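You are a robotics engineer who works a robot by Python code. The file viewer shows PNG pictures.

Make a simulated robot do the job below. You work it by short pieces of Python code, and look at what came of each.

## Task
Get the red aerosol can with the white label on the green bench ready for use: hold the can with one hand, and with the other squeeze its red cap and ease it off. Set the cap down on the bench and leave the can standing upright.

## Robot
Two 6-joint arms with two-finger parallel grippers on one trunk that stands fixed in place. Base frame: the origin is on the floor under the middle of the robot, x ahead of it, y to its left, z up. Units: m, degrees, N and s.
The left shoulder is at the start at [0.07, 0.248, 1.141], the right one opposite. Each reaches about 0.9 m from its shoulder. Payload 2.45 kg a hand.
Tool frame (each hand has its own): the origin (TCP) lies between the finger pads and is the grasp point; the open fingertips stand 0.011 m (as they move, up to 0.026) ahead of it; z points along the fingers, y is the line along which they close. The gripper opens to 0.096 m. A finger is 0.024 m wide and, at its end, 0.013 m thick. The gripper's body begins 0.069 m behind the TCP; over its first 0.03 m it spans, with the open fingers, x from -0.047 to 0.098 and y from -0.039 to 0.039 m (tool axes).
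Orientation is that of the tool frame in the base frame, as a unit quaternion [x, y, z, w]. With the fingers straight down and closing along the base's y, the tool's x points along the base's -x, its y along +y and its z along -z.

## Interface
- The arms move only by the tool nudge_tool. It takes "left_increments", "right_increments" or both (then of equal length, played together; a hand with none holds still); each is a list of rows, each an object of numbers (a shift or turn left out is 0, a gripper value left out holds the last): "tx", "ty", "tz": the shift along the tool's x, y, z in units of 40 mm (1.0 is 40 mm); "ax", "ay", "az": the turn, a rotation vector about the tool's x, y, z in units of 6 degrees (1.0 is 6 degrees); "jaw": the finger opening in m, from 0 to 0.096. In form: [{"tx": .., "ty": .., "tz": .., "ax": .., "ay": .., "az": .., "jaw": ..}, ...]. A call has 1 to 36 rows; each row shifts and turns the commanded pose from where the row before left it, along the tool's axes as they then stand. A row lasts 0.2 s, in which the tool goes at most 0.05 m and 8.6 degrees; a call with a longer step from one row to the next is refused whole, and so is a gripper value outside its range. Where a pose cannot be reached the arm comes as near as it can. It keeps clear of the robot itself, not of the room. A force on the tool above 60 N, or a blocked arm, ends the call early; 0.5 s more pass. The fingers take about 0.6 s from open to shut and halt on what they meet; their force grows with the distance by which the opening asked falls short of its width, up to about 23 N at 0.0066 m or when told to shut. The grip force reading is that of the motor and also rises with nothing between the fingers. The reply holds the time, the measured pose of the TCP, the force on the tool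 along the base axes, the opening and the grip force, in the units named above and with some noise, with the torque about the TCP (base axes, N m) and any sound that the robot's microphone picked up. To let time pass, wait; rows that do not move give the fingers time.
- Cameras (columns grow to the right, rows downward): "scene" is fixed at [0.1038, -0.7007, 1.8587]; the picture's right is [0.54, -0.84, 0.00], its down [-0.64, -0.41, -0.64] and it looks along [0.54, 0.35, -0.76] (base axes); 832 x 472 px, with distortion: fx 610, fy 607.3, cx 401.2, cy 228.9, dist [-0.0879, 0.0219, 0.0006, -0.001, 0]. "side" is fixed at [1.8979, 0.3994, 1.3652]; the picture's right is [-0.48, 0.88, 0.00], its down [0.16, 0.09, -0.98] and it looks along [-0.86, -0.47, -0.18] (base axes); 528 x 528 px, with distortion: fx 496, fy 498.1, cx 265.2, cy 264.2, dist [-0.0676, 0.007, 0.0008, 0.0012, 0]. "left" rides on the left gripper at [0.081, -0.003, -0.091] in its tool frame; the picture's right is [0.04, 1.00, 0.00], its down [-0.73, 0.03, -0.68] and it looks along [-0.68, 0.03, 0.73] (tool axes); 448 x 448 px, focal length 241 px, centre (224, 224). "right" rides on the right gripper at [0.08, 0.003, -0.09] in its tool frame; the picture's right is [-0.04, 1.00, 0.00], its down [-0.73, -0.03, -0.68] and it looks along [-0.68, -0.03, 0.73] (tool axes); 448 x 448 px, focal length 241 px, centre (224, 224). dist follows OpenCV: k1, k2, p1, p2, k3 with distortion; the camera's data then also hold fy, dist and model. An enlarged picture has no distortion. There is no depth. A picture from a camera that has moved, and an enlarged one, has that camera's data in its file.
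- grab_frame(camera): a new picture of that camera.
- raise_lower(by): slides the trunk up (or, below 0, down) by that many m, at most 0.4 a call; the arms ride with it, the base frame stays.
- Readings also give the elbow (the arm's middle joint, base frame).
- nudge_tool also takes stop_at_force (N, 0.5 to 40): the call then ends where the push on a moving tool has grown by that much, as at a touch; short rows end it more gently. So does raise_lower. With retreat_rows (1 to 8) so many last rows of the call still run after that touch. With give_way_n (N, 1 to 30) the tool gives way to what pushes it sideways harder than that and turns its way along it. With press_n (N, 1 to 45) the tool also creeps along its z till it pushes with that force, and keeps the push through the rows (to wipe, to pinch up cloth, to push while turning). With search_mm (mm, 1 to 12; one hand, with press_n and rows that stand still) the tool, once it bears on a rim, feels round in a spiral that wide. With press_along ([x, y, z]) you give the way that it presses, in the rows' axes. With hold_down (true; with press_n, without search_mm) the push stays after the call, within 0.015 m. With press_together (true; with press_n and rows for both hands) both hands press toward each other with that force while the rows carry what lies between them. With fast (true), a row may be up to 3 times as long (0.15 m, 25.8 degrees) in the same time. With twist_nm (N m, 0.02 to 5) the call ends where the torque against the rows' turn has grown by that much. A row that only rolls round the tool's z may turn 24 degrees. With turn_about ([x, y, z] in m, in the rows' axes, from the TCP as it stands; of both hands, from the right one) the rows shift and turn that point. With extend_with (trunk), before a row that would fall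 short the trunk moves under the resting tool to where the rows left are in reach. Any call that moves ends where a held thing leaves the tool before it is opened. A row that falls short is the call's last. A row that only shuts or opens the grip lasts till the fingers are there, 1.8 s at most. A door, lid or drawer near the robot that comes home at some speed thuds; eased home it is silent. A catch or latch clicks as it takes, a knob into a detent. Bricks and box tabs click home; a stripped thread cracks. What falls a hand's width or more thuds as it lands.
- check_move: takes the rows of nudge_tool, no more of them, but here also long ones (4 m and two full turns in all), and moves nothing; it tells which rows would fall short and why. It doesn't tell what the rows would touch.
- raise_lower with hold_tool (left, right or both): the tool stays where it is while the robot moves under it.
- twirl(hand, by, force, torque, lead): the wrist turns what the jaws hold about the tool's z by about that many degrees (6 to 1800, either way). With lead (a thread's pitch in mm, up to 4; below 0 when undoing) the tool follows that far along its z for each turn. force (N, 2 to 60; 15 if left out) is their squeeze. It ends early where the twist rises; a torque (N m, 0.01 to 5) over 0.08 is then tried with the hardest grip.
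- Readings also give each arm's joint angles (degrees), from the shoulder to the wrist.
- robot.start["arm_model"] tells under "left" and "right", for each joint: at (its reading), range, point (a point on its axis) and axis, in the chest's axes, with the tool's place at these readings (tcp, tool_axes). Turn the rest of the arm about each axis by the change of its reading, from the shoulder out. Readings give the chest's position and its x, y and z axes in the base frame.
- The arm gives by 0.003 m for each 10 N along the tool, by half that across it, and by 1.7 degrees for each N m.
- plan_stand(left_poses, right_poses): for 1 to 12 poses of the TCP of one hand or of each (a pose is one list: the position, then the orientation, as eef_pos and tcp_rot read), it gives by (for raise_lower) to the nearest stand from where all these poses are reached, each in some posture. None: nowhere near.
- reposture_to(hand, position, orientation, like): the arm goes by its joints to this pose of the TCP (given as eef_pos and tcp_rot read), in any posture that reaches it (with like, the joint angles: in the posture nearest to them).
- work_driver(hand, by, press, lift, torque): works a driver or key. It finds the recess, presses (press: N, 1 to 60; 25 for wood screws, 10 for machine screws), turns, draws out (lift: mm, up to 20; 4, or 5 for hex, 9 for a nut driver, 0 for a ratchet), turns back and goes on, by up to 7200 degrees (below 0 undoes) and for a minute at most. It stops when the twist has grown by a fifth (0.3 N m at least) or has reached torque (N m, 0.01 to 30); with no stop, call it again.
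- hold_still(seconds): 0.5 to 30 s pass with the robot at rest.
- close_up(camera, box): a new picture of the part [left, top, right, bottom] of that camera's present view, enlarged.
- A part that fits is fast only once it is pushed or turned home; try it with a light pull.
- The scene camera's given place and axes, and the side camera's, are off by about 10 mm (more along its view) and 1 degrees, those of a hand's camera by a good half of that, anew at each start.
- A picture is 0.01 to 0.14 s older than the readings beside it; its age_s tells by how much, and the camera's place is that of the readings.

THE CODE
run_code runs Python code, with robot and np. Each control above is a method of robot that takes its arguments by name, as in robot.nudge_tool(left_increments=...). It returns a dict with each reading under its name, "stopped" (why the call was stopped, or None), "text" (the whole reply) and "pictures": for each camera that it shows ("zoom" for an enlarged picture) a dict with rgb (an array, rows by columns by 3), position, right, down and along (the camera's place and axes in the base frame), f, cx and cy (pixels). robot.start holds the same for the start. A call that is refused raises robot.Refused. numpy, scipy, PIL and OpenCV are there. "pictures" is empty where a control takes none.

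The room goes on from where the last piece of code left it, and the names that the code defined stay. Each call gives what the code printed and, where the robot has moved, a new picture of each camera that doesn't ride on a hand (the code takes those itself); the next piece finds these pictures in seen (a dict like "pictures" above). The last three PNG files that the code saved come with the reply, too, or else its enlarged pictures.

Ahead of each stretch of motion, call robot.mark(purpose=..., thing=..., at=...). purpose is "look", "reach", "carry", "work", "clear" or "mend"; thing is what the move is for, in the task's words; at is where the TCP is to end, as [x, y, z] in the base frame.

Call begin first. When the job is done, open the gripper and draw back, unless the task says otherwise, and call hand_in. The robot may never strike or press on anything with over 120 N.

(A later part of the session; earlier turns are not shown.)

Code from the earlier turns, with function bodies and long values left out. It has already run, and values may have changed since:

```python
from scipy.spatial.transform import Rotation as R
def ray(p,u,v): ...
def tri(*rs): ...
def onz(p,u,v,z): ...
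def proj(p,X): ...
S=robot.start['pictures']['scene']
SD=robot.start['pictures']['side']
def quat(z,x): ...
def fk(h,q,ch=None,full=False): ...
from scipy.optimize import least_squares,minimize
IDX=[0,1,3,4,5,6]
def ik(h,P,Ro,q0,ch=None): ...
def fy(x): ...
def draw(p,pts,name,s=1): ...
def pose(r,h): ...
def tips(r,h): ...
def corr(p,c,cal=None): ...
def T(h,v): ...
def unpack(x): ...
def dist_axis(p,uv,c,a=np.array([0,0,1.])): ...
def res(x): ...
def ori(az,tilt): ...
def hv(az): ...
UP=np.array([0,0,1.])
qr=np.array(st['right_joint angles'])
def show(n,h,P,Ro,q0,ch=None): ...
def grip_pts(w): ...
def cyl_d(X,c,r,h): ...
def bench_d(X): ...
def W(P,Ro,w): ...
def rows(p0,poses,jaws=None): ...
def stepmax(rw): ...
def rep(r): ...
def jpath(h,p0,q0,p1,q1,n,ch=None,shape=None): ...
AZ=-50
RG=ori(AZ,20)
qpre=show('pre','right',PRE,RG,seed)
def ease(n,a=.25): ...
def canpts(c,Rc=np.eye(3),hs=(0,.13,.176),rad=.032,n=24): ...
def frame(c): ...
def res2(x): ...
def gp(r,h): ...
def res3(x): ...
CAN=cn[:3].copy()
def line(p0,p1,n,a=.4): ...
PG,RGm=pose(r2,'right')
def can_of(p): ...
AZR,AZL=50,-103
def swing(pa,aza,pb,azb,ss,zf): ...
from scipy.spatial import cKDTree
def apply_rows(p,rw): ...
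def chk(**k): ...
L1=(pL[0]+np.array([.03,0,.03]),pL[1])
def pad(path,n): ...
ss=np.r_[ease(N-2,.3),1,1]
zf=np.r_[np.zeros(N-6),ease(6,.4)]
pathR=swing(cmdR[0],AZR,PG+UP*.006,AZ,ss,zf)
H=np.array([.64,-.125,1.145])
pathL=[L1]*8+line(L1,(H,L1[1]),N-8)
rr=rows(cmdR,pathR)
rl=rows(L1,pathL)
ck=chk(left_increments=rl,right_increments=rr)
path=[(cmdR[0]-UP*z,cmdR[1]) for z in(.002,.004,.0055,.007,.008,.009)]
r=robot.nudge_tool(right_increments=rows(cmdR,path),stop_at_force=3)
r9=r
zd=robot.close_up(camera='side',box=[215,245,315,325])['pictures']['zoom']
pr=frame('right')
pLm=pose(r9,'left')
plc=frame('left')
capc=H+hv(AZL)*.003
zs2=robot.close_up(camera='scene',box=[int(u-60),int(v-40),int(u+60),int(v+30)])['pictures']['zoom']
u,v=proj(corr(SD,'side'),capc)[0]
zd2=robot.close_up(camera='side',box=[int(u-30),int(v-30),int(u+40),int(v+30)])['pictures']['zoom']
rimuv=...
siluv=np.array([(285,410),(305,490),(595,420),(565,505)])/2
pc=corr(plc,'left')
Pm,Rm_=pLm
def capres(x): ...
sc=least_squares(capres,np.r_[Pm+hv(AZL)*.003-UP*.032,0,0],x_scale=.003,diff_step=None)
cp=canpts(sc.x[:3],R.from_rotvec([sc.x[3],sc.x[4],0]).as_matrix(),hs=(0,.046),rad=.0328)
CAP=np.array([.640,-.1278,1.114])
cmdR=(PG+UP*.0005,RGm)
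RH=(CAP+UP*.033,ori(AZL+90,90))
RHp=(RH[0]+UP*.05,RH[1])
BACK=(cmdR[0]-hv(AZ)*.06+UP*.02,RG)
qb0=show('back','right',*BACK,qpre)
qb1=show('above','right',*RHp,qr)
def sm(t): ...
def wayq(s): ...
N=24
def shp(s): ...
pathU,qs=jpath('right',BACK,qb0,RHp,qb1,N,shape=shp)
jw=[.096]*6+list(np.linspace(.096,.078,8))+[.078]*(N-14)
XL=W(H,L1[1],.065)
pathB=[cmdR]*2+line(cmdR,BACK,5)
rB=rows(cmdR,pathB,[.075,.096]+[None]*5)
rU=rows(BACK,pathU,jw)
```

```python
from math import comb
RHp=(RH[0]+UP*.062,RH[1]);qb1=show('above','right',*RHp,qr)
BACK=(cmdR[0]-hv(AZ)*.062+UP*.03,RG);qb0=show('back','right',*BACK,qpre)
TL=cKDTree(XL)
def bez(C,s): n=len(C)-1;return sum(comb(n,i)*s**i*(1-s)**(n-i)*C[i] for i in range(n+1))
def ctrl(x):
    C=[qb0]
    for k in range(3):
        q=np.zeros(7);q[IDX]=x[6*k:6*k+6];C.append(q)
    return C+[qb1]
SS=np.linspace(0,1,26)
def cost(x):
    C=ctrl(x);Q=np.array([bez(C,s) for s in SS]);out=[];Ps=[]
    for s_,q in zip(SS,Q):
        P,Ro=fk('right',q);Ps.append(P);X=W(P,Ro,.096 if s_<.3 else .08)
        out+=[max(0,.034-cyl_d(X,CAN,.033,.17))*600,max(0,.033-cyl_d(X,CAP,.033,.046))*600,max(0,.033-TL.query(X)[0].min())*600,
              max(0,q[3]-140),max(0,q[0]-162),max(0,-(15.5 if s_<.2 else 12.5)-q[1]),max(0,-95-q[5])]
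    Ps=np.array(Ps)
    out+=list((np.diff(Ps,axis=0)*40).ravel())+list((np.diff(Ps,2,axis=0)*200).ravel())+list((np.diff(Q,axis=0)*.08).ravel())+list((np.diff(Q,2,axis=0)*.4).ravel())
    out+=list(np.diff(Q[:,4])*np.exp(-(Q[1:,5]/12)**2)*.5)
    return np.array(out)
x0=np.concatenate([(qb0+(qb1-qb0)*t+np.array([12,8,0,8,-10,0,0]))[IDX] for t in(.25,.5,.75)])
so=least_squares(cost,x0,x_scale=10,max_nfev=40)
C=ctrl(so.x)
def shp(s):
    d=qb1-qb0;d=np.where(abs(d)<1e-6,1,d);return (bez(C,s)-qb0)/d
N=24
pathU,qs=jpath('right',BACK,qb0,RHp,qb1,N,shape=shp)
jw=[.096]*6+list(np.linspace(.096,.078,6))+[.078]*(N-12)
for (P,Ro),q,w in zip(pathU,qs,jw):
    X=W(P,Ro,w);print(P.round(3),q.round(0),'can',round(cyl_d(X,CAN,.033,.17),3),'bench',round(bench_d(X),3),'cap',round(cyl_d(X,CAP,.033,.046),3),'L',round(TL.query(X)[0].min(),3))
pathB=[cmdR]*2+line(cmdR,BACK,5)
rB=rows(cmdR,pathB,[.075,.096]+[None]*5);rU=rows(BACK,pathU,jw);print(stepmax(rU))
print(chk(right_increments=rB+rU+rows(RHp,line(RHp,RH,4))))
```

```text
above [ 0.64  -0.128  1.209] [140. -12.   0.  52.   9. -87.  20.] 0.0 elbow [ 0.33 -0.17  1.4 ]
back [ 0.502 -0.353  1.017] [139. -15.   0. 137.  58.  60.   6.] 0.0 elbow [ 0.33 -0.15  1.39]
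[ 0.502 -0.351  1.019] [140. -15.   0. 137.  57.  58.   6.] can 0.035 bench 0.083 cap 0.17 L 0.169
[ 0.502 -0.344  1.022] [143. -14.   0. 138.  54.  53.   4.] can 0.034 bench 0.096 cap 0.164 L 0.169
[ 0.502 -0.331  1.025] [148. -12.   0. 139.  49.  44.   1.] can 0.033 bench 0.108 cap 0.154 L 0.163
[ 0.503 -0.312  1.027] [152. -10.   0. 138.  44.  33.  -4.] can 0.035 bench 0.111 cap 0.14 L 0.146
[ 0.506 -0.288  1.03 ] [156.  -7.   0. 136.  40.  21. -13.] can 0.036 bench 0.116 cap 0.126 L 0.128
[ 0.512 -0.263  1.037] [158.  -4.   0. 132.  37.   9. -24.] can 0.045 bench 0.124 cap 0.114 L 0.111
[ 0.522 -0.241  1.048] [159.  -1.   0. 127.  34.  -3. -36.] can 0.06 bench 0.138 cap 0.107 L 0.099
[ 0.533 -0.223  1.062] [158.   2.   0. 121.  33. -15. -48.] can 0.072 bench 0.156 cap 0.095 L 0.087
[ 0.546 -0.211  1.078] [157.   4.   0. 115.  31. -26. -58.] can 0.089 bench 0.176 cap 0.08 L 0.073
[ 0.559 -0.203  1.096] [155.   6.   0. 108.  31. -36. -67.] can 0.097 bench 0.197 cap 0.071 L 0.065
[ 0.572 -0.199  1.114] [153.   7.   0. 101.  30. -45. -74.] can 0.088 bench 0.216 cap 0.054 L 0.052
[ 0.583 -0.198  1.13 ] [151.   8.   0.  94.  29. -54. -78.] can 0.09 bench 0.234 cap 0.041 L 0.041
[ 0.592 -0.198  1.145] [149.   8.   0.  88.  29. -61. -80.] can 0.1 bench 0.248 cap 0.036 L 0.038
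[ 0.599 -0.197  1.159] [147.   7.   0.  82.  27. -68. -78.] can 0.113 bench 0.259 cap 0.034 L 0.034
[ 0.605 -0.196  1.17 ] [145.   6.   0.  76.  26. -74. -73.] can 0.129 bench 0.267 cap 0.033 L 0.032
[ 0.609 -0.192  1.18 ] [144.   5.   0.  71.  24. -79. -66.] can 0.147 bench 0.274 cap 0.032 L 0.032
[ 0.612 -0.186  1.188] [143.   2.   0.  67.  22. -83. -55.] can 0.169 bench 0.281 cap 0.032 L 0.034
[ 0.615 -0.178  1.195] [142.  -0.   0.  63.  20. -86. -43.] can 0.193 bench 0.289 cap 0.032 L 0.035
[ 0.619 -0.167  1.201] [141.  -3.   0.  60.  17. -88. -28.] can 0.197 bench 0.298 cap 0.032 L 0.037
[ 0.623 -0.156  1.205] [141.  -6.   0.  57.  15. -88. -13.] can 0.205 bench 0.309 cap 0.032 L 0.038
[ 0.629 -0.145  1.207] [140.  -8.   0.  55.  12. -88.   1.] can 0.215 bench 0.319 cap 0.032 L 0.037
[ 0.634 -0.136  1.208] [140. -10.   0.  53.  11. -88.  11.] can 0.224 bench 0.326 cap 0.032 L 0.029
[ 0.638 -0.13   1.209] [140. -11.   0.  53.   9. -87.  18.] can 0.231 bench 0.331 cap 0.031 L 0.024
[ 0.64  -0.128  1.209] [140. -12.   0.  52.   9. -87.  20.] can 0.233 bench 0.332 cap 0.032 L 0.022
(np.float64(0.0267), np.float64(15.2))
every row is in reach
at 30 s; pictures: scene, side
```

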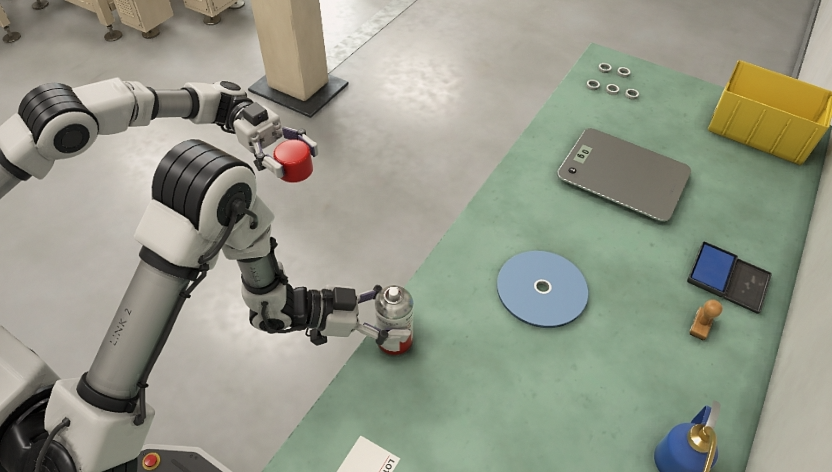

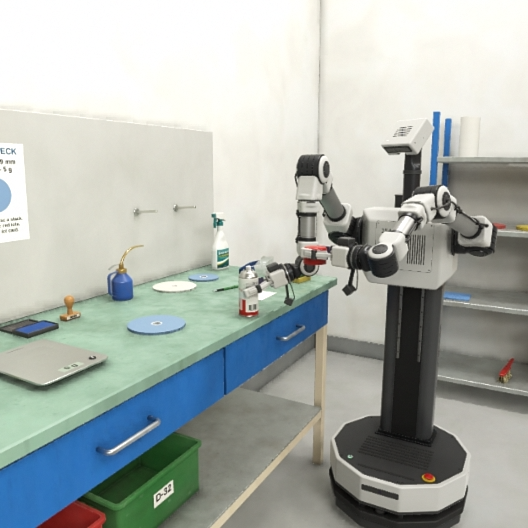

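```python
def cost2(x):
    C=ctrl(x);lin=[qb0[6]+(qb1[6]-qb0[6])*t for t in(.25,.5,.75)]
    Q=np.array([bez(C,s) for s in SS]);Rs=R.from_matrix([fk('right',q)[1] for q in Q])
    return np.r_[cost(x),[(C[k+1][6]-lin[k])*1.0 for k in range(3)],np.degrees((Rs[1:]*Rs[:-1].inv()).as_rotvec()).ravel()*.25]
so=least_squares(cost2,x0,x_scale=10,max_nfev=40)
C=ctrl(so.x)
sg=np.linspace(0,1,201);PP=[fk('right',bez(C,s)) for s in sg]
dl=[np.hypot(np.linalg.norm(b[0]-a[0])/.035,np.degrees(R.from_matrix(b[1]@a[1].T).magnitude())/8) for a,b in zip(PP,PP[1:])]
cl_=np.r_[0,np.cumsum(dl)];cl_/=cl_[-1]
def shp(s):
    d=qb1-qb0;d=np.where(abs(d)<1e-6,1,d);return (bez(C,np.interp(s,cl_,sg))-qb0)/d
N=22
pathU,qs=jpath('right',BACK,qb0,RHp,qb1,N,shape=shp)
jw=[.096]*6+list(np.linspace(.093,.078,5))+[.078]*(N-11)
for (P,Ro),q,w in zip(pathU,qs,jw):
    X=W(P,Ro,w);print(P.round(3),q.round(0),'can',round(cyl_d(X,CAN,.033,.17),3),'bench',round(bench_d(X),3),'cap',round(cyl_d(X,CAP,.033,.046),3),'L',round(TL.query(X)[0].min(),3))
rU=rows(BACK,pathU,jw);print(stepmax(rU))
print(chk(right_increments=rB+rU+rows(RHp,line(RHp,RH,4))))
```

```text
[ 0.502 -0.351  1.018] [139. -15.   0. 137.  57.  59.   6.] can 0.036 bench 0.081 cap 0.171 L 0.17
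[ 0.502 -0.345  1.02 ] [141. -15.   0. 138.  55.  57.   6.] can 0.034 bench 0.087 cap 0.166 L 0.17
[ 0.503 -0.336  1.021] [143. -15.   0. 139.  51.  53.   6.] can 0.033 bench 0.098 cap 0.158 L 0.168
[ 0.504 -0.324  1.023] [146. -15.   0. 140.  46.  47.   7.] can 0.034 bench 0.106 cap 0.149 L 0.157
[ 0.506 -0.31   1.024] [149. -14.   0. 140.  42.  41.   7.] can 0.036 bench 0.105 cap 0.138 L 0.145
[ 0.509 -0.295  1.026] [152. -13.   0. 139.  37.  34.   8.] can 0.04 bench 0.106 cap 0.126 L 0.131
[ 0.512 -0.279  1.03 ] [154. -12.   0. 137.  33.  26.   8.] can 0.044 bench 0.108 cap 0.115 L 0.118
[ 0.517 -0.264  1.036] [156. -10.   0. 135.  29.  18.   9.] can 0.053 bench 0.115 cap 0.103 L 0.104
[ 0.522 -0.25   1.046] [158.  -9.   0. 132.  25.   9.  10.] can 0.063 bench 0.127 cap 0.09 L 0.089
[ 0.528 -0.238  1.06 ] [160.  -7.   0. 128.  22.  -0.  10.] can 0.075 bench 0.143 cap 0.077 L 0.073
[ 0.533 -0.229  1.078] [161.  -5.   0. 123.  18. -10.  11.] can 0.085 bench 0.162 cap 0.067 L 0.059
[ 0.539 -0.223  1.099] [162.  -3.   0. 118.  16. -20.  12.] can 0.091 bench 0.184 cap 0.052 L 0.049
[ 0.544 -0.22   1.122] [162.  -2.   0. 112.  13. -30.  13.] can 0.098 bench 0.207 cap 0.044 L 0.043
[ 0.55  -0.219  1.147] [162.  -1.   0. 105.  11. -41.  14.] can 0.108 bench 0.231 cap 0.04 L 0.038
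[ 0.556 -0.217  1.171] [161.  -1.   0.  98.  10. -51.  15.] can 0.123 bench 0.256 cap 0.034 L 0.034
[ 0.567 -0.211  1.193] [159.  -3.   0.  89.   9. -61.  16.] can 0.143 bench 0.281 cap 0.033 L 0.035
[ 0.583 -0.195  1.207] [155.  -5.   0.  80.   8. -70.  17.] can 0.166 bench 0.301 cap 0.034 L 0.036
[ 0.6   -0.175  1.211] [150.  -8.   0.  72.   8. -76.  18.] can 0.188 bench 0.313 cap 0.035 L 0.038
[ 0.616 -0.156  1.211] [146. -10.   0.  64.   9. -80.  19.] can 0.206 bench 0.321 cap 0.034 L 0.037
[ 0.629 -0.141  1.21 ] [143. -11.   0.  58.   9. -84.  20.] can 0.221 bench 0.327 cap 0.032 L 0.037
[ 0.637 -0.131  1.209] [141. -12.   0.  54.   9. -86.  20.] can 0.23 bench 0.331 cap 0.031 L 0.026
[ 0.64  -0.128  1.209] [140. -12.   0.  52.   9. -87.  20.] can 0.233 bench 0.332 cap 0.032 L 0.022
(np.float64(0.0271), np.float64(6.28))
every row is in reach
at 30 s; pictures: scene, side
```

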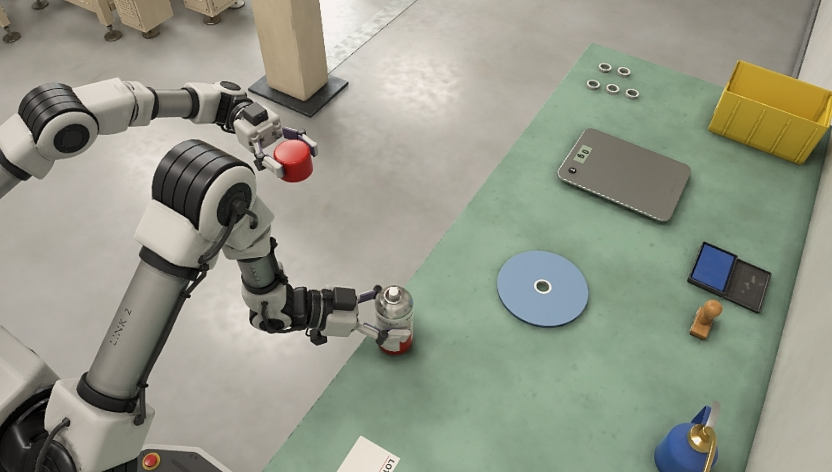

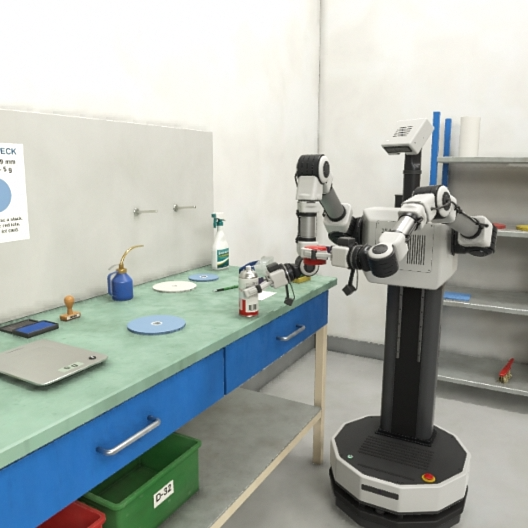

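```python
rB=[{'jaw':.096}]+rows(cmdR,line(cmdR,BACK,5))
robot.mark(purpose='clear',thing='red aerosol can',at=BACK[0].tolist())
r=robot.nudge_tool(right_increments=rB);print(r['right_eef_pos'],r['right_width'],r['stopped'],[k for k in r if 'reach' in k or 'heard' in k])
assert r['stopped'] is None and r['right_width']>.09 and np.linalg.norm(np.array(r['right_eef_pos'])-BACK[0])<.005
robot.mark(purpose='reach',thing='red cap',at=RH[0].tolist())
r=robot.nudge_tool(right_increments=rU);rep(r);r10=r
cp=canpts(CAP,hs=(0,.046),rad=.0328)
pr=frame('right');draw(corr(pr,'right'),cp,'a.png',2)
u,v=proj(corr(SD,'side'),CAP+UP*.07)[0];BOXH=[int(u-35),int(v-40),int(u+45),int(v+40)]
zd2=robot.close_up(camera='side',box=BOXH)['pictures']['zoom'];draw(corr(zd2,'side'),cp,'b.png',1.5)
pl=frame('left');draw(corr(pl,'left'),tips(r,'right')[:4],'c.png',2)
```

```text
[0.5004, -0.3528, 1.0171] 0.096 None []
stopped None
time 32.5
left_eef_pos [0.638, -0.1249, 1.1454]
left_tcp_rot [-0.553, -0.441, 0.555, -0.439]
left_wrist_force [0.8, -0.2, 0.2]
left_moment [-0.02, -0.01, 0.0]
left_width 0.0646
left_grasp_force 22.8
left_joint angles [117.4, -17.4, 0.0, 56.8, 98.0, -91.9, -120.2]
left_elbow [0.4054, 0.1387, 1.2771]
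right_eef_pos [0.5004, -0.3486, 1.0203]
right_tcp_rot [0.339, 0.751, -0.233, 0.517]
right_wrist_force [0.1, -0.1, -0.9]
right_moment [-0.02, 0.01, -0.02]
right_width 0.096
right_grasp_force 0.1
right_joint angles [140.3, -16.1, 0.0, 138.9, 55.9, 58.7, 7.3]
right_elbow [0.3226, -0.143, 1.3999]
right hand out of reach, approached as far as the arm can row 2 (row 2: the arm would meet the robot's body; short by 0.005 m and 2.0 degrees)
right joints allow a turn about the tool's z of [160.0, -170.0]
trunk travel left (down, up) [-0.625, 0.215]
chest position [0.0042, -0.0013, 1.1412]
at 33 s; pictures: scene, side, a.png, b.png, c.png
```

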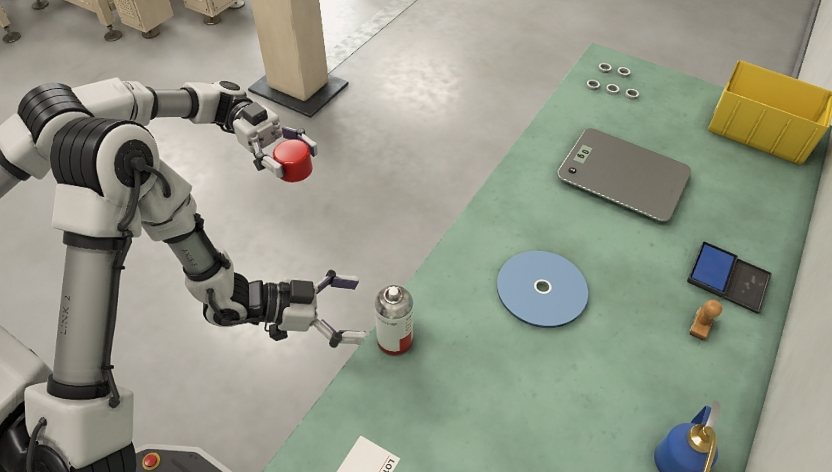

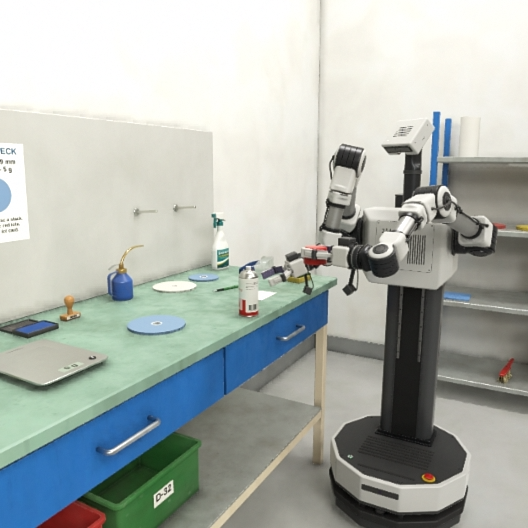

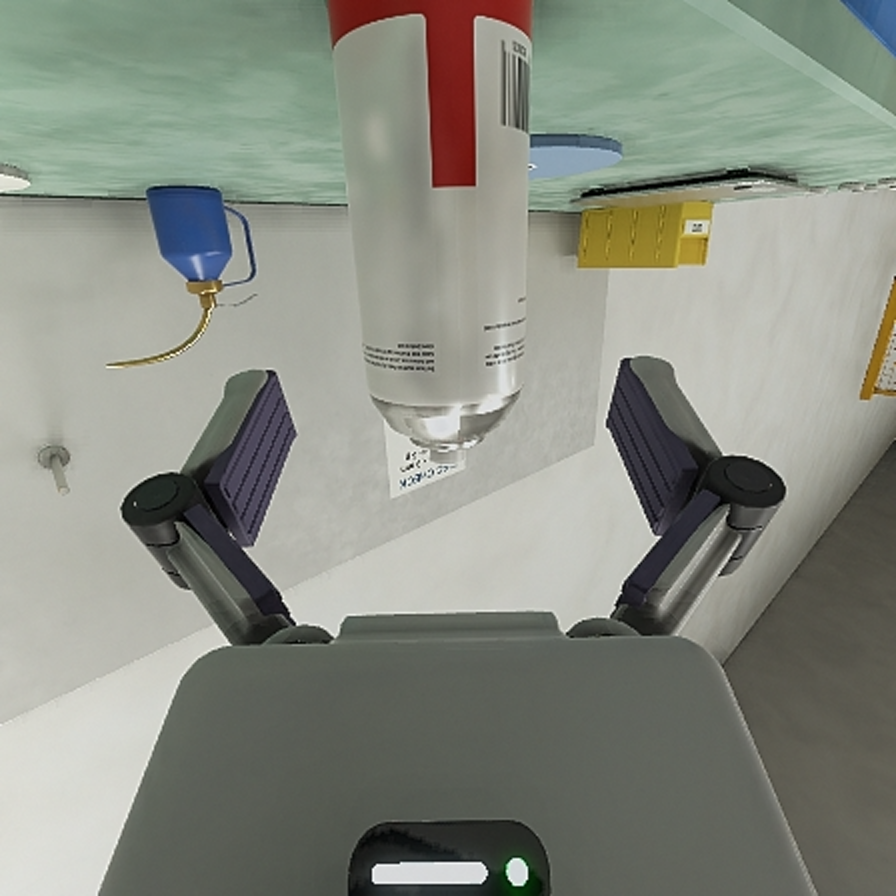

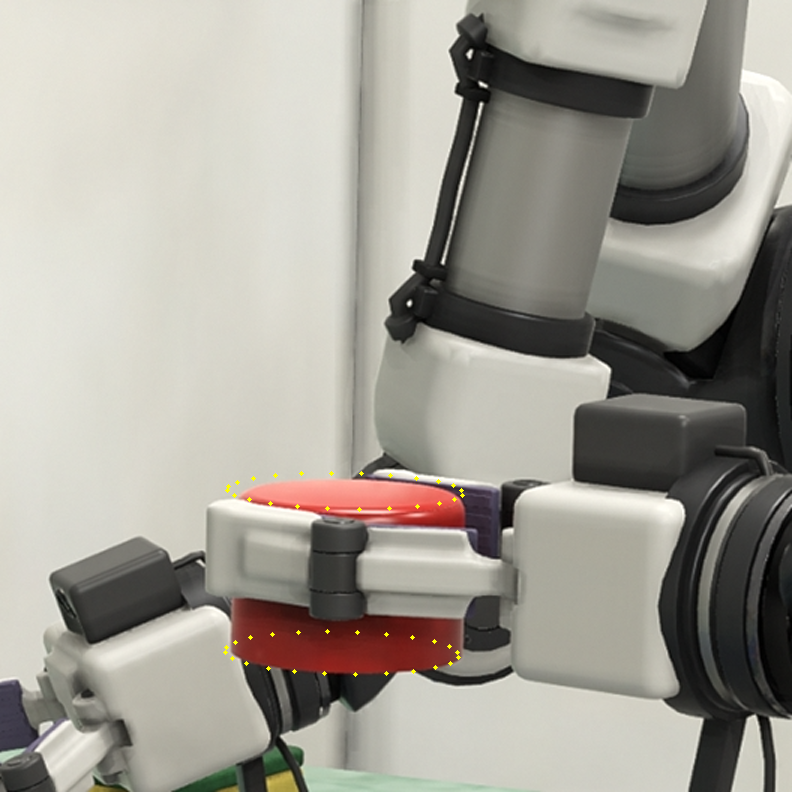

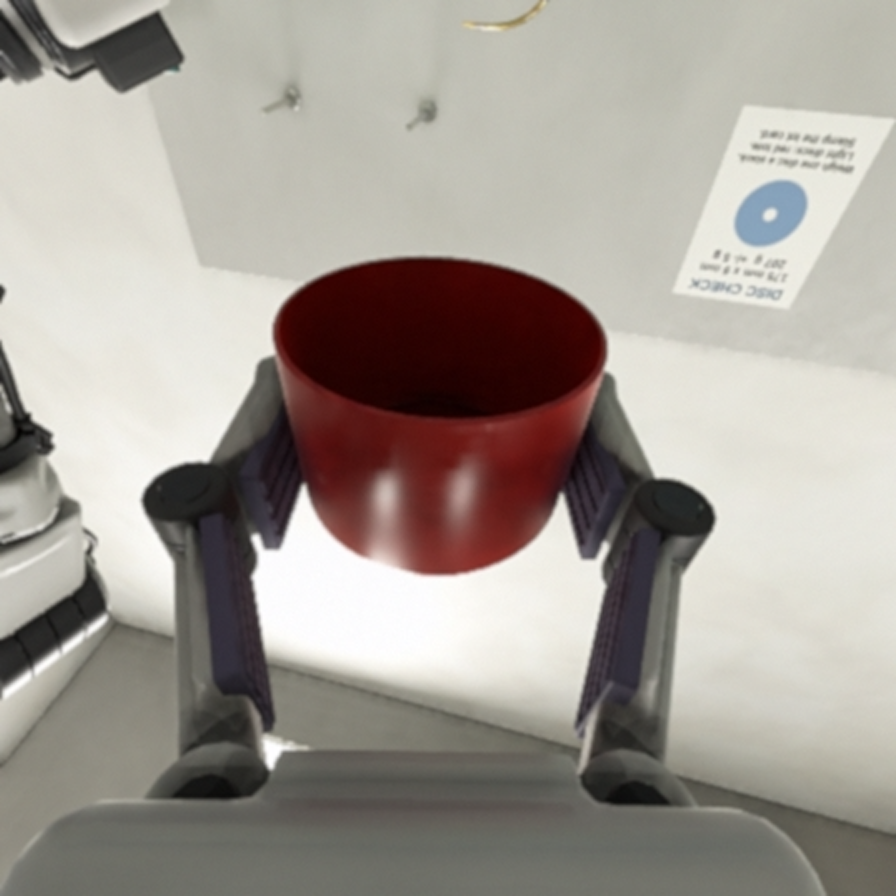

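```python
p0=pose(r10,'right');qb0=np.array(r10['right_joint angles'])
print(fk('right',qb0)[0]-p0[0])
def cost3(x):
    C=ctrl(x);Q=np.array([bez(C,s) for s in SS])
    lim=-16.1+np.minimum(SS/.25,1)*8;lim=np.where(SS>.7,-12.5,lim)
    return np.r_[cost2(x),np.maximum(0,lim-Q[:,1])*3,np.maximum(0,Q[:,3]-141)*3]
so=least_squares(cost3,so.x,x_scale=10,max_nfev=40)
C=ctrl(so.x)
PP=[fk('right',bez(C,s)) for s in sg]
dl=[np.hypot(np.linalg.norm(b[0]-a[0])/.035,np.degrees(R.from_matrix(b[1]@a[1].T).magnitude())/8) for a,b in zip(PP,PP[1:])]
cl_=np.r_[0,np.cumsum(dl)];cl_/=cl_[-1]
pathU,qs=jpath('right',p0,qb0,RHp,qb1,N,shape=shp)
q=qb0
for (P,Ro),w in zip(pathU,jw):
    q,e=ik('right',P,Ro,q)
    X=W(P,Ro,w);print(P.round(3),q.round(0),'can',round(cyl_d(X,CAN,.033,.17),3),'bench',round(bench_d(X),3),'cap',round(cyl_d(X,CAP,.033,.046),3),'L',round(TL.query(X)[0].min(),3))
rU=rows(p0,pathU,jw);print(stepmax(rU))
print(chk(right_increments=rU+rows(RHp,line(RHp,RH,4))))
```

```text
[-0.00468117 -0.00022065  0.00138315]
[ 0.501 -0.347  1.02 ] [140. -16.   0. 138.  55.  58.   6.] can 0.036 bench 0.086 cap 0.168 L 0.171
[ 0.502 -0.342  1.021] [142. -15.   0. 139.  53.  56.   7.] can 0.034 bench 0.091 cap 0.164 L 0.171
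[ 0.504 -0.335  1.021] [144. -14.   0. 139.  49.  52.   7.] can 0.032 bench 0.1 cap 0.157 L 0.167
[ 0.507 -0.324  1.021] [146. -13.   0. 140.  44.  47.   8.] can 0.03 bench 0.102 cap 0.148 L 0.156
[ 0.511 -0.311  1.023] [149. -11.   0. 139.  39.  41.   8.] can 0.031 bench 0.102 cap 0.136 L 0.144
[ 0.517 -0.298  1.028] [152.  -9.   0. 138.  34.  35.   9.] can 0.031 bench 0.103 cap 0.123 L 0.129
[ 0.523 -0.285  1.035] [154.  -7.   0. 136.  30.  28.   9.] can 0.034 bench 0.108 cap 0.11 L 0.115
[ 0.531 -0.272  1.045] [156.  -4.   0. 134.  26.  20.  10.] can 0.041 bench 0.117 cap 0.097 L 0.1
[ 0.539 -0.261  1.059] [158.  -2.   0. 130.  22.  12.  11.] can 0.05 bench 0.131 cap 0.084 L 0.086
[ 0.548 -0.253  1.076] [160.   0.   0. 126.  19.   3.  11.] can 0.061 bench 0.149 cap 0.071 L 0.073
[ 0.557 -0.246  1.096] [161.   2.   0. 121.  15.  -7.  13.] can 0.069 bench 0.169 cap 0.057 L 0.063
[ 0.566 -0.243  1.118] [162.   3.   0. 116.  13. -17.  13.] can 0.078 bench 0.191 cap 0.048 L 0.056
[ 0.574 -0.24   1.142] [162.   4.   0. 109.  11. -27.  14.] can 0.09 bench 0.215 cap 0.041 L 0.049
[ 0.582 -0.237  1.164] [161.   3.   0. 102.  10. -38.  15.] can 0.106 bench 0.239 cap 0.035 L 0.044
[ 0.591 -0.23   1.185] [159.   2.   0.  94.   9. -48.  16.] can 0.126 bench 0.262 cap 0.032 L 0.041
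[ 0.6   -0.217  1.2  ] [156.  -1.   0.  85.   9. -58.  17.] can 0.147 bench 0.283 cap 0.033 L 0.042
[ 0.61  -0.199  1.21 ] [153.  -4.   0.  77.   9. -67.  18.] can 0.17 bench 0.301 cap 0.037 L 0.044
[ 0.619 -0.178  1.214] [149.  -7.   0.  69.   9. -74.  19.] can 0.19 bench 0.313 cap 0.038 L 0.044
[ 0.628 -0.158  1.214] [145.  -9.   0.  62.   9. -80.  19.] can 0.208 bench 0.322 cap 0.037 L 0.044
[ 0.634 -0.142  1.212] [142. -11.   0.  57.   9. -84.  20.] can 0.222 bench 0.328 cap 0.034 L 0.036
[ 0.638 -0.131  1.21 ] [140. -11.   0.  53.   9. -86.  20.] can 0.23 bench 0.331 cap 0.032 L 0.025
[ 0.64  -0.128  1.209] [140. -12.   0.  52.   9. -87.  20.] can 0.233 bench 0.332 cap 0.032 L 0.022
(np.float64(0.0248), np.float64(6.23))
every row is in reach
at 33 s; pictures: scene, side
```

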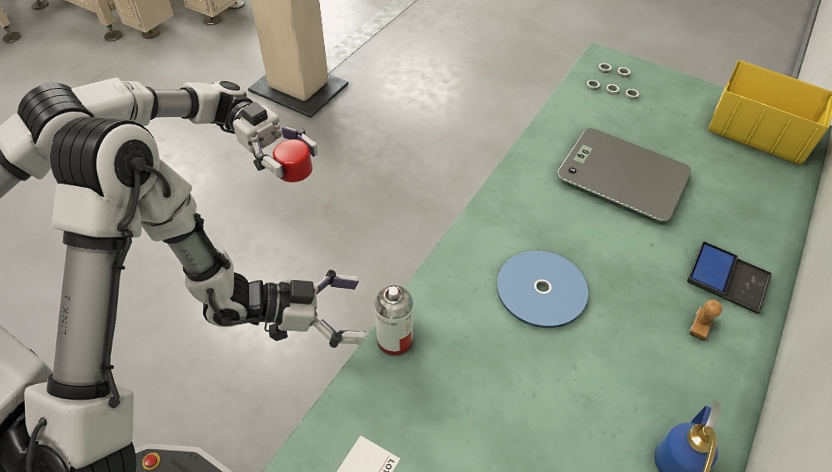

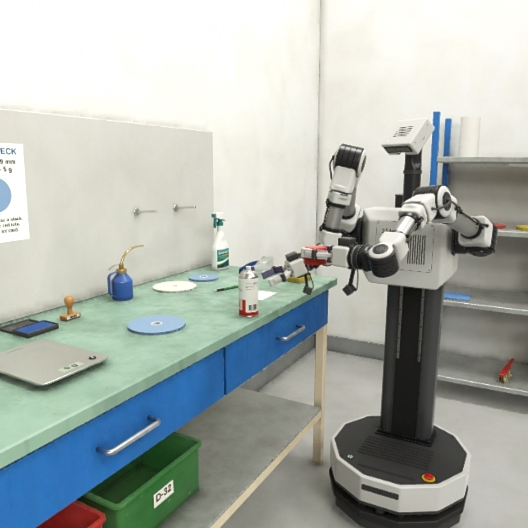

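```python
robot.mark(purpose='reach',thing='red cap',at=RH[0].tolist())
r=robot.nudge_tool(right_increments=rU);rep(r);r10=r
print(np.degrees(R.from_matrix(pose(r,'right')[1]@RH[1].T).as_rotvec()))
pr=frame('right');draw(corr(pr,'right'),cp,'a.png',2)
zd2=robot.close_up(camera='side',box=BOXH)['pictures']['zoom'];draw(corr(zd2,'side'),cp,'b.png',1.5)
u,v=proj(corr(S,'scene'),CAP+UP*.07)[0];BOXS=[int(u-80),int(v-50),int(u+80),int(v+45)]
zs2=robot.close_up(camera='scene',box=BOXS)['pictures']['zoom'];draw(corr(zs2,'scene'),cp,'c.png')
```

```text
stopped None
time 37.4
left_eef_pos [0.6381, -0.1248, 1.1453]
left_tcp_rot [-0.554, -0.44, 0.557, -0.436]
left_wrist_force [0.2, -0.1, -0.4]
left_moment [-0.03, 0.03, 0.01]
left_width 0.0646
left_grasp_force 22.5
left_joint angles [117.6, -17.4, 0.0, 57.1, 98.1, -91.9, -120.3]
left_elbow [0.4023, 0.1342, 1.2775]
right_eef_pos [0.6437, -0.1262, 1.2064]
right_tcp_rot [0.117, 0.993, 0.001, -0.002]
right_wrist_force [-0.8, 0.0, -0.3]
right_moment [0.04, 0.0, 0.01]
right_width 0.0775
right_grasp_force 0.0
right_joint angles [140.4, -12.0, 0.0, 53.3, 9.3, -86.6, 20.5]
right_elbow [0.3272, -0.1696, 1.4034]
right joints allow a turn about the tool's z of [150.0, -190.0]
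trunk travel left (down, up) [-0.625, 0.215]
chest position [0.005, -0.0012, 1.1412]
[ 0.13981764  0.21476607 -0.43975905]
at 37 s; pictures: scene, side, a.png, b.png, c.png
```

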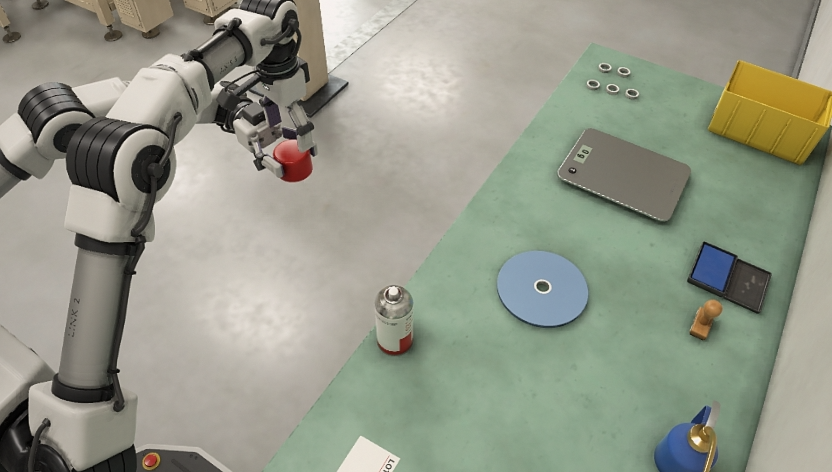

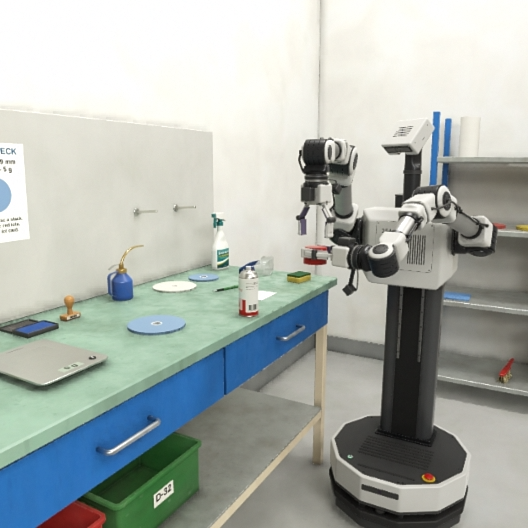

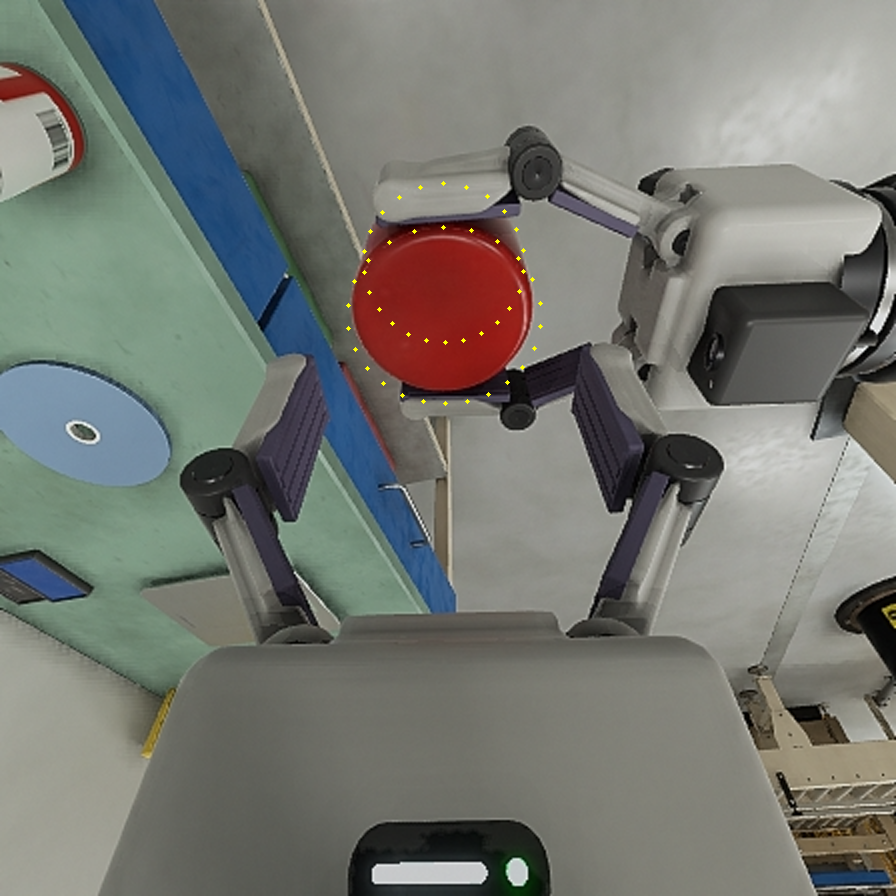

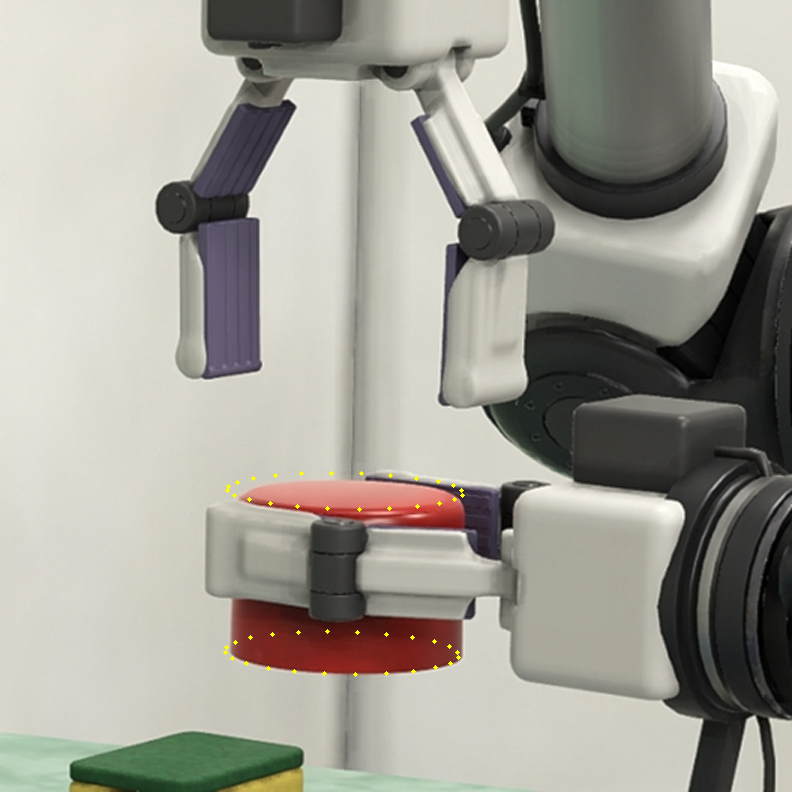

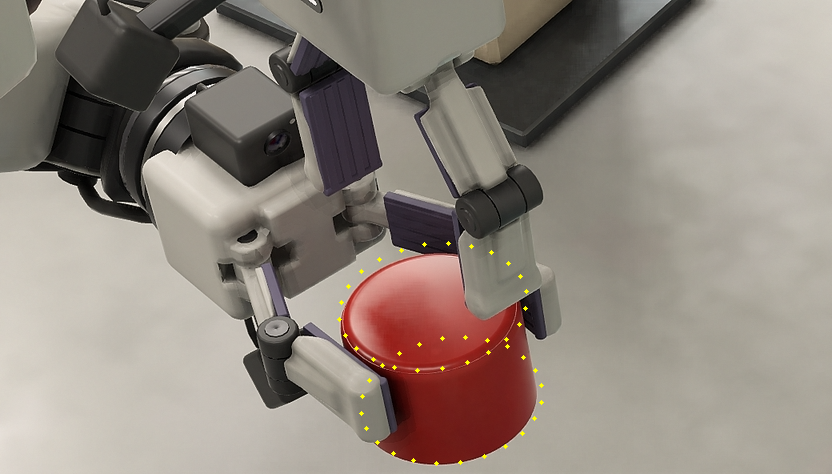

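```python
p0=pose(r10,'right')
RH=(np.array([.6405,-.1278,1.1465]),p0[1])
path=line(p0,RH,8);rw=rows(p0,path)+[{'jaw':0.0}]
ck=chk(right_increments=rw);print(ck);assert 'every row is in reach' in ck
r=robot.nudge_tool(right_increments=rw);rep(r);r11=r
pr=frame('right');draw(pr,[],'a.png',2)
zd2=robot.close_up(camera='side',box=BOXH)['pictures']['zoom'];draw(zd2,[],'b.png',1.5)
pl=frame('left');draw(pl,[],'c.png',2)
```

```text
every row is in reach
stopped None
time 40.2
left_eef_pos [0.6388, -0.1257, 1.1439]
left_tcp_rot [-0.553, -0.442, 0.555, -0.438]
left_wrist_force [-0.3, -5.5, -2.1]
left_moment [0.02, 0.01, 0.0]
left_width 0.0646
left_grasp_force 22.4
left_joint angles [117.5, -17.6, 0.0, 56.9, 98.1, -91.8, -120.2]
left_elbow [0.4014, 0.1364, 1.2784]
right_eef_pos [0.6409, -0.1301, 1.1472]
right_tcp_rot [0.116, 0.993, 0.001, -0.001]
right_wrist_force [-0.2, 5.9, 1.4]
right_moment [0.0, 0.0, 0.01]
right_width 0.0647
right_grasp_force 22.5
right_joint angles [140.5, -12.7, 0.0, 64.3, 10.1, -75.5, 19.0]
right_elbow [0.3265, -0.1648, 1.4042]
right joints allow a turn about the tool's z of [150.0, -190.0]
trunk travel left (down, up) [-0.625, 0.215]
chest position [0.0049, -0.0012, 1.1412]
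at 40 s; pictures: scene, side, a.png, b.png, c.png
```

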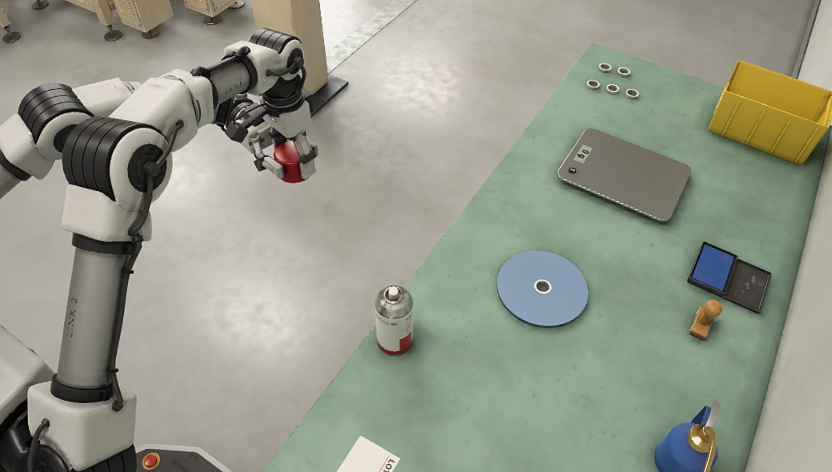

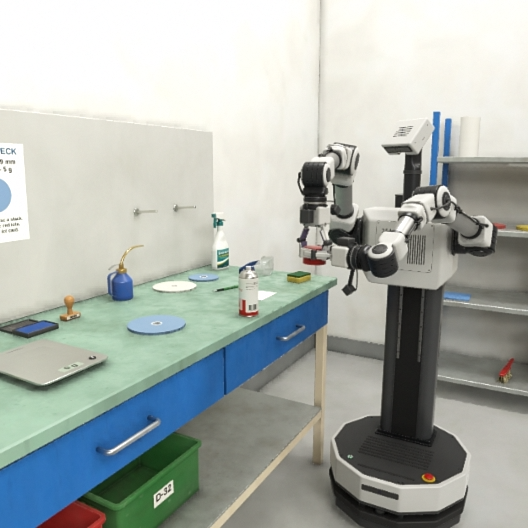

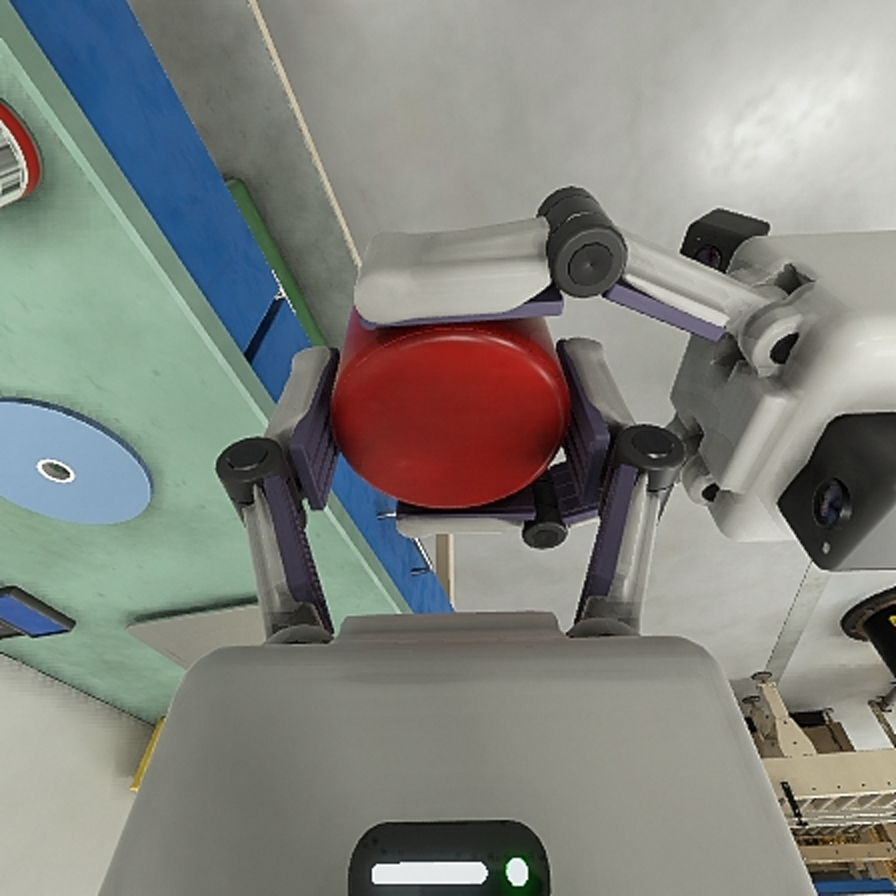

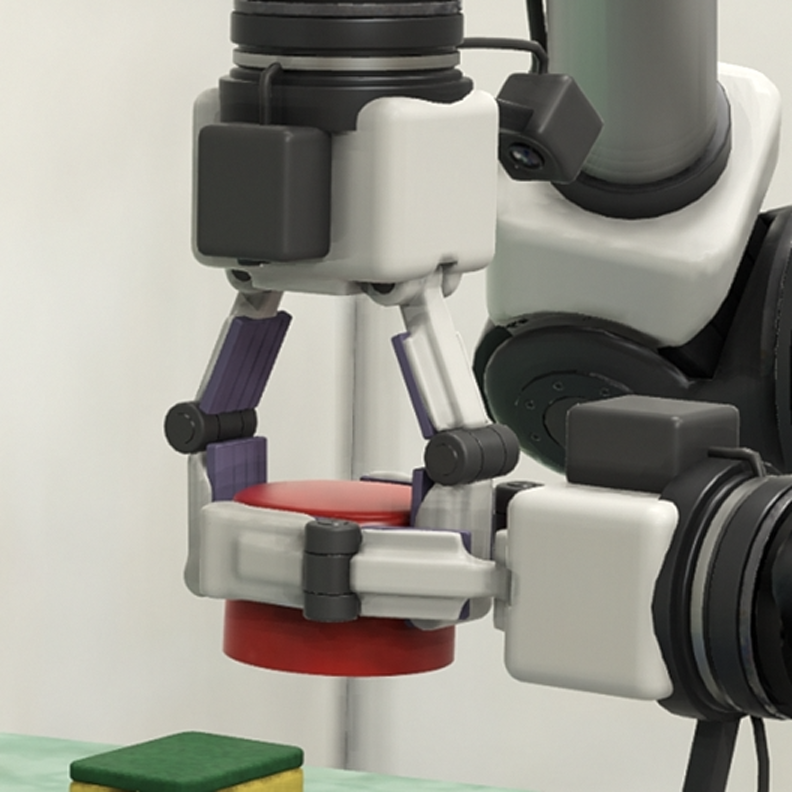

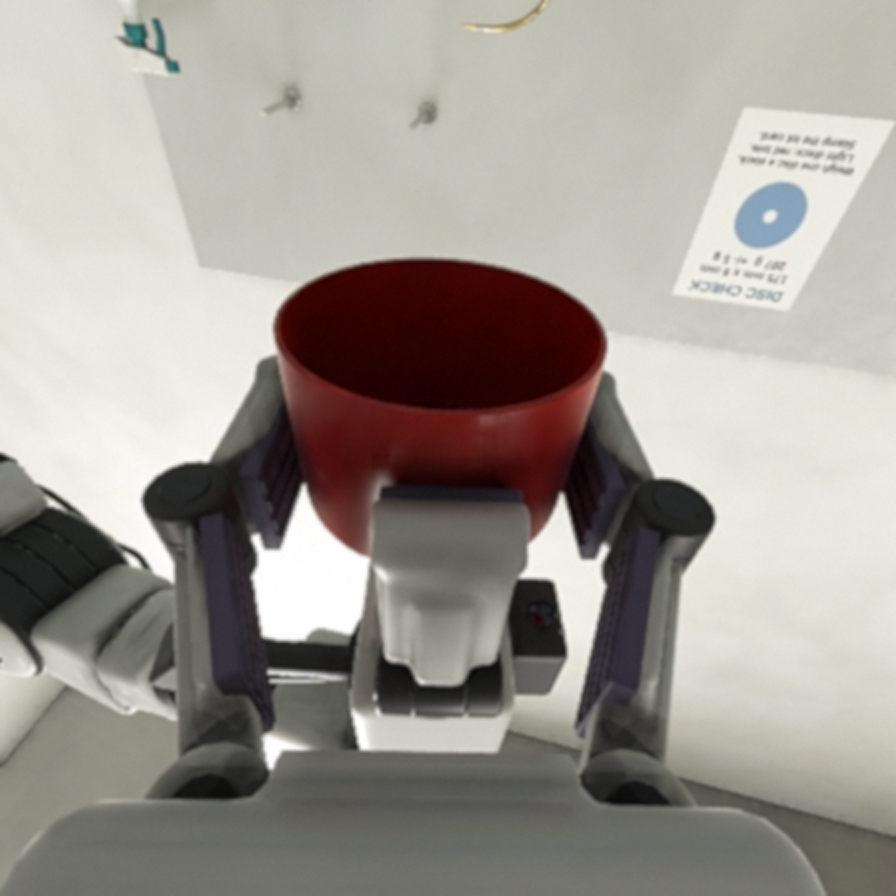

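```python
pl0=pose(r11,'left');LB=(pl0[0]-pl0[1][:,2]*.10,pl0[1])
rl=[{'jaw':.09}]+rows(pl0,line(pl0,LB,7))
ck=chk(left_increments=rl);print(ck);assert 'every row is in reach' in ck
robot.mark(purpose='clear',thing='red cap',at=LB[0].tolist())
r=robot.nudge_tool(left_increments=rl);rep(r);r12=r
Sc=corr(S,'scene')
for uv in[(362,436),(401,458),(340,372),(300,424)]: print(onz(Sc,*uv,CAN[2]).round(3))
p0=pose(r12,'right');SPOT=np.array([.445,-.435,CAN[2]+.033])
CP=[p0[0],np.array([.49,-.22,1.12]),np.array([.43,-.43,1.07]),SPOT+UP*.008]
N=20
pathC=[(bez(CP,s),p0[1]) for s in ease(N,.3)]
q=np.array(r12['right_joint angles']);XL=W(*LB,.09);TL=cKDTree(XL)
for P,Ro in pathC:
    q,e=ik('right',P,Ro,q);X=np.r_[W(P,Ro,.065),canpts(P-UP*.033,hs=(0,.046),rad=.033)]
    print(P.round(3),q.round(0),round(e,3),'can',round(cyl_d(X,CAN,.033,.17),3),'bench',round(bench_d(X),3),'L',round(TL.query(X)[0].min(),3))
rC=rows(p0,pathC);print(stepmax(rC),chk(right_increments=rC))
pr=frame('right');draw(pr,[],'a.png',2)
zd2=robot.close_up(camera='side',box=BOXH)['pictures']['zoom'];draw(corr(zd2,'side'),canpts(p0[0]-UP*.033,hs=(0,.046),rad=.0328),'b.png',1.5)
```

```text
every row is in reach
stopped None
time 44.6
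left_eef_pos [0.6634, -0.0264, 1.1469]
left_tcp_rot [-0.552, -0.442, 0.554, -0.439]
left_wrist_force [0.6, 0.1, -0.4]
left_moment [-0.04, 0.01, -0.02]
left_width 0.0902
left_grasp_force 0.1
left_joint angles [115.9, -7.3, 0.0, 55.0, 89.5, -97.3, -119.5]
left_elbow [0.4206, 0.2046, 1.2734]
right_eef_pos [0.6412, -0.1305, 1.1471]
right_tcp_rot [0.116, 0.993, 0.0, -0.002]
right_wrist_force [-0.1, 0.8, 0.9]
right_moment [0.02, 0.03, 0.0]
right_width 0.0647
right_grasp_force 23.0
right_joint angles [140.4, -12.6, 0.0, 64.2, 10.0, -75.6, 19.0]
right_elbow [0.3265, -0.1648, 1.4042]
left joints allow a turn about the tool's z of [50.0, -290.0]
trunk travel left (down, up) [-0.625, 0.215]
chest position [0.0058, -0.0005, 1.1407]
[ 0.366 -0.451  0.903]
[ 0.37  -0.524  0.903]
[ 0.44  -0.353  0.903]
[ 0.327 -0.354  0.903]
[ 0.637 -0.133  1.146] [140. -12.   0.  63.  10. -76.  19.] 0.0 can 0.209 bench 0.277 L 0.053
[ 0.627 -0.14   1.144] [142. -12.   0.  68.  10. -74.  18.] 0.0 can 0.199 bench 0.271 L 0.056
[ 0.61  -0.151  1.141] [145. -11.   0.  74.  10. -71.  17.] 0.0 can 0.183 bench 0.261 L 0.065
[ 0.59  -0.168  1.136] [148. -10.   0.  81.   9. -67.  15.] 0.0 can 0.162 bench 0.248 L 0.085
[ 0.568 -0.189  1.13 ] [151.  -8.   0.  88.   8. -63.  14.] 0.0 can 0.136 bench 0.231 L 0.11
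[ 0.546 -0.213  1.122] [153.  -5.   0.  94.   6. -59.  13.] 0.0 can 0.109 bench 0.213 L 0.138
[ 0.527 -0.238  1.114] [156.  -2.   0. 100.   2. -56.  13.] 0.0 can 0.084 bench 0.195 L 0.168
[ 0.509 -0.264  1.105] [157.   3.   0. 104.  -3. -53.  14.] 0.0 can 0.062 bench 0.178 L 0.197
[ 0.494 -0.289  1.094] [158.   8.   0. 108.  -9. -51.  16.] 0.0 can 0.046 bench 0.163 L 0.227
[ 0.481 -0.314  1.083] [159.  13.   0. 111. -16. -49.  19.] 0.0 can 0.039 bench 0.15 L 0.256
[ 0.47  -0.338  1.07 ] [160.  19.   0. 113. -24. -48.  23.] 0.0 can 0.03 bench 0.137 L 0.284
[ 0.46  -0.361  1.056] [160.  24.   0. 115. -31. -48.  27.] 0.0 can 0.026 bench 0.123 L 0.31
[ 0.453 -0.381  1.041] [160.  30.   0. 116. -39. -48.  30.] 0.0 can 0.027 bench 0.108 L 0.335
[ 0.448 -0.399  1.024] [159.  35.   0. 117. -45. -49.  33.] 0.0 can 0.026 bench 0.091 L 0.352
[ 0.444 -0.414  1.006] [158.  39.   0. 117. -50. -49.  35.] 0.0 can 0.018 bench 0.073 L 0.367
[ 0.443 -0.425  0.987] [157.  42.   0. 117. -55. -49.  37.] 0.0 can 0.021 bench 0.054 L 0.377
[ 0.443 -0.431  0.97 ] [155.  43.   0. 116. -57. -48.  38.] 0.0 can 0.024 bench 0.037 L 0.383
[ 0.444 -0.434  0.956] [153.  44.   0. 116. -59. -46.  38.] 0.0 can 0.024 bench 0.023 L 0.385
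[ 0.445 -0.435  0.947] [151.  44.   0. 116. -60. -45.  39.] 0.0 can 0.024 bench 0.014 L 0.386
[ 0.445 -0.435  0.944] [151.  44.   0. 116. -60. -45.  39.] 0.0 can 0.024 bench 0.011 L 0.386
(np.float64(0.033), np.float64(0.0)) every row is in reach
at 45 s; pictures: scene, side, a.png, b.png
```

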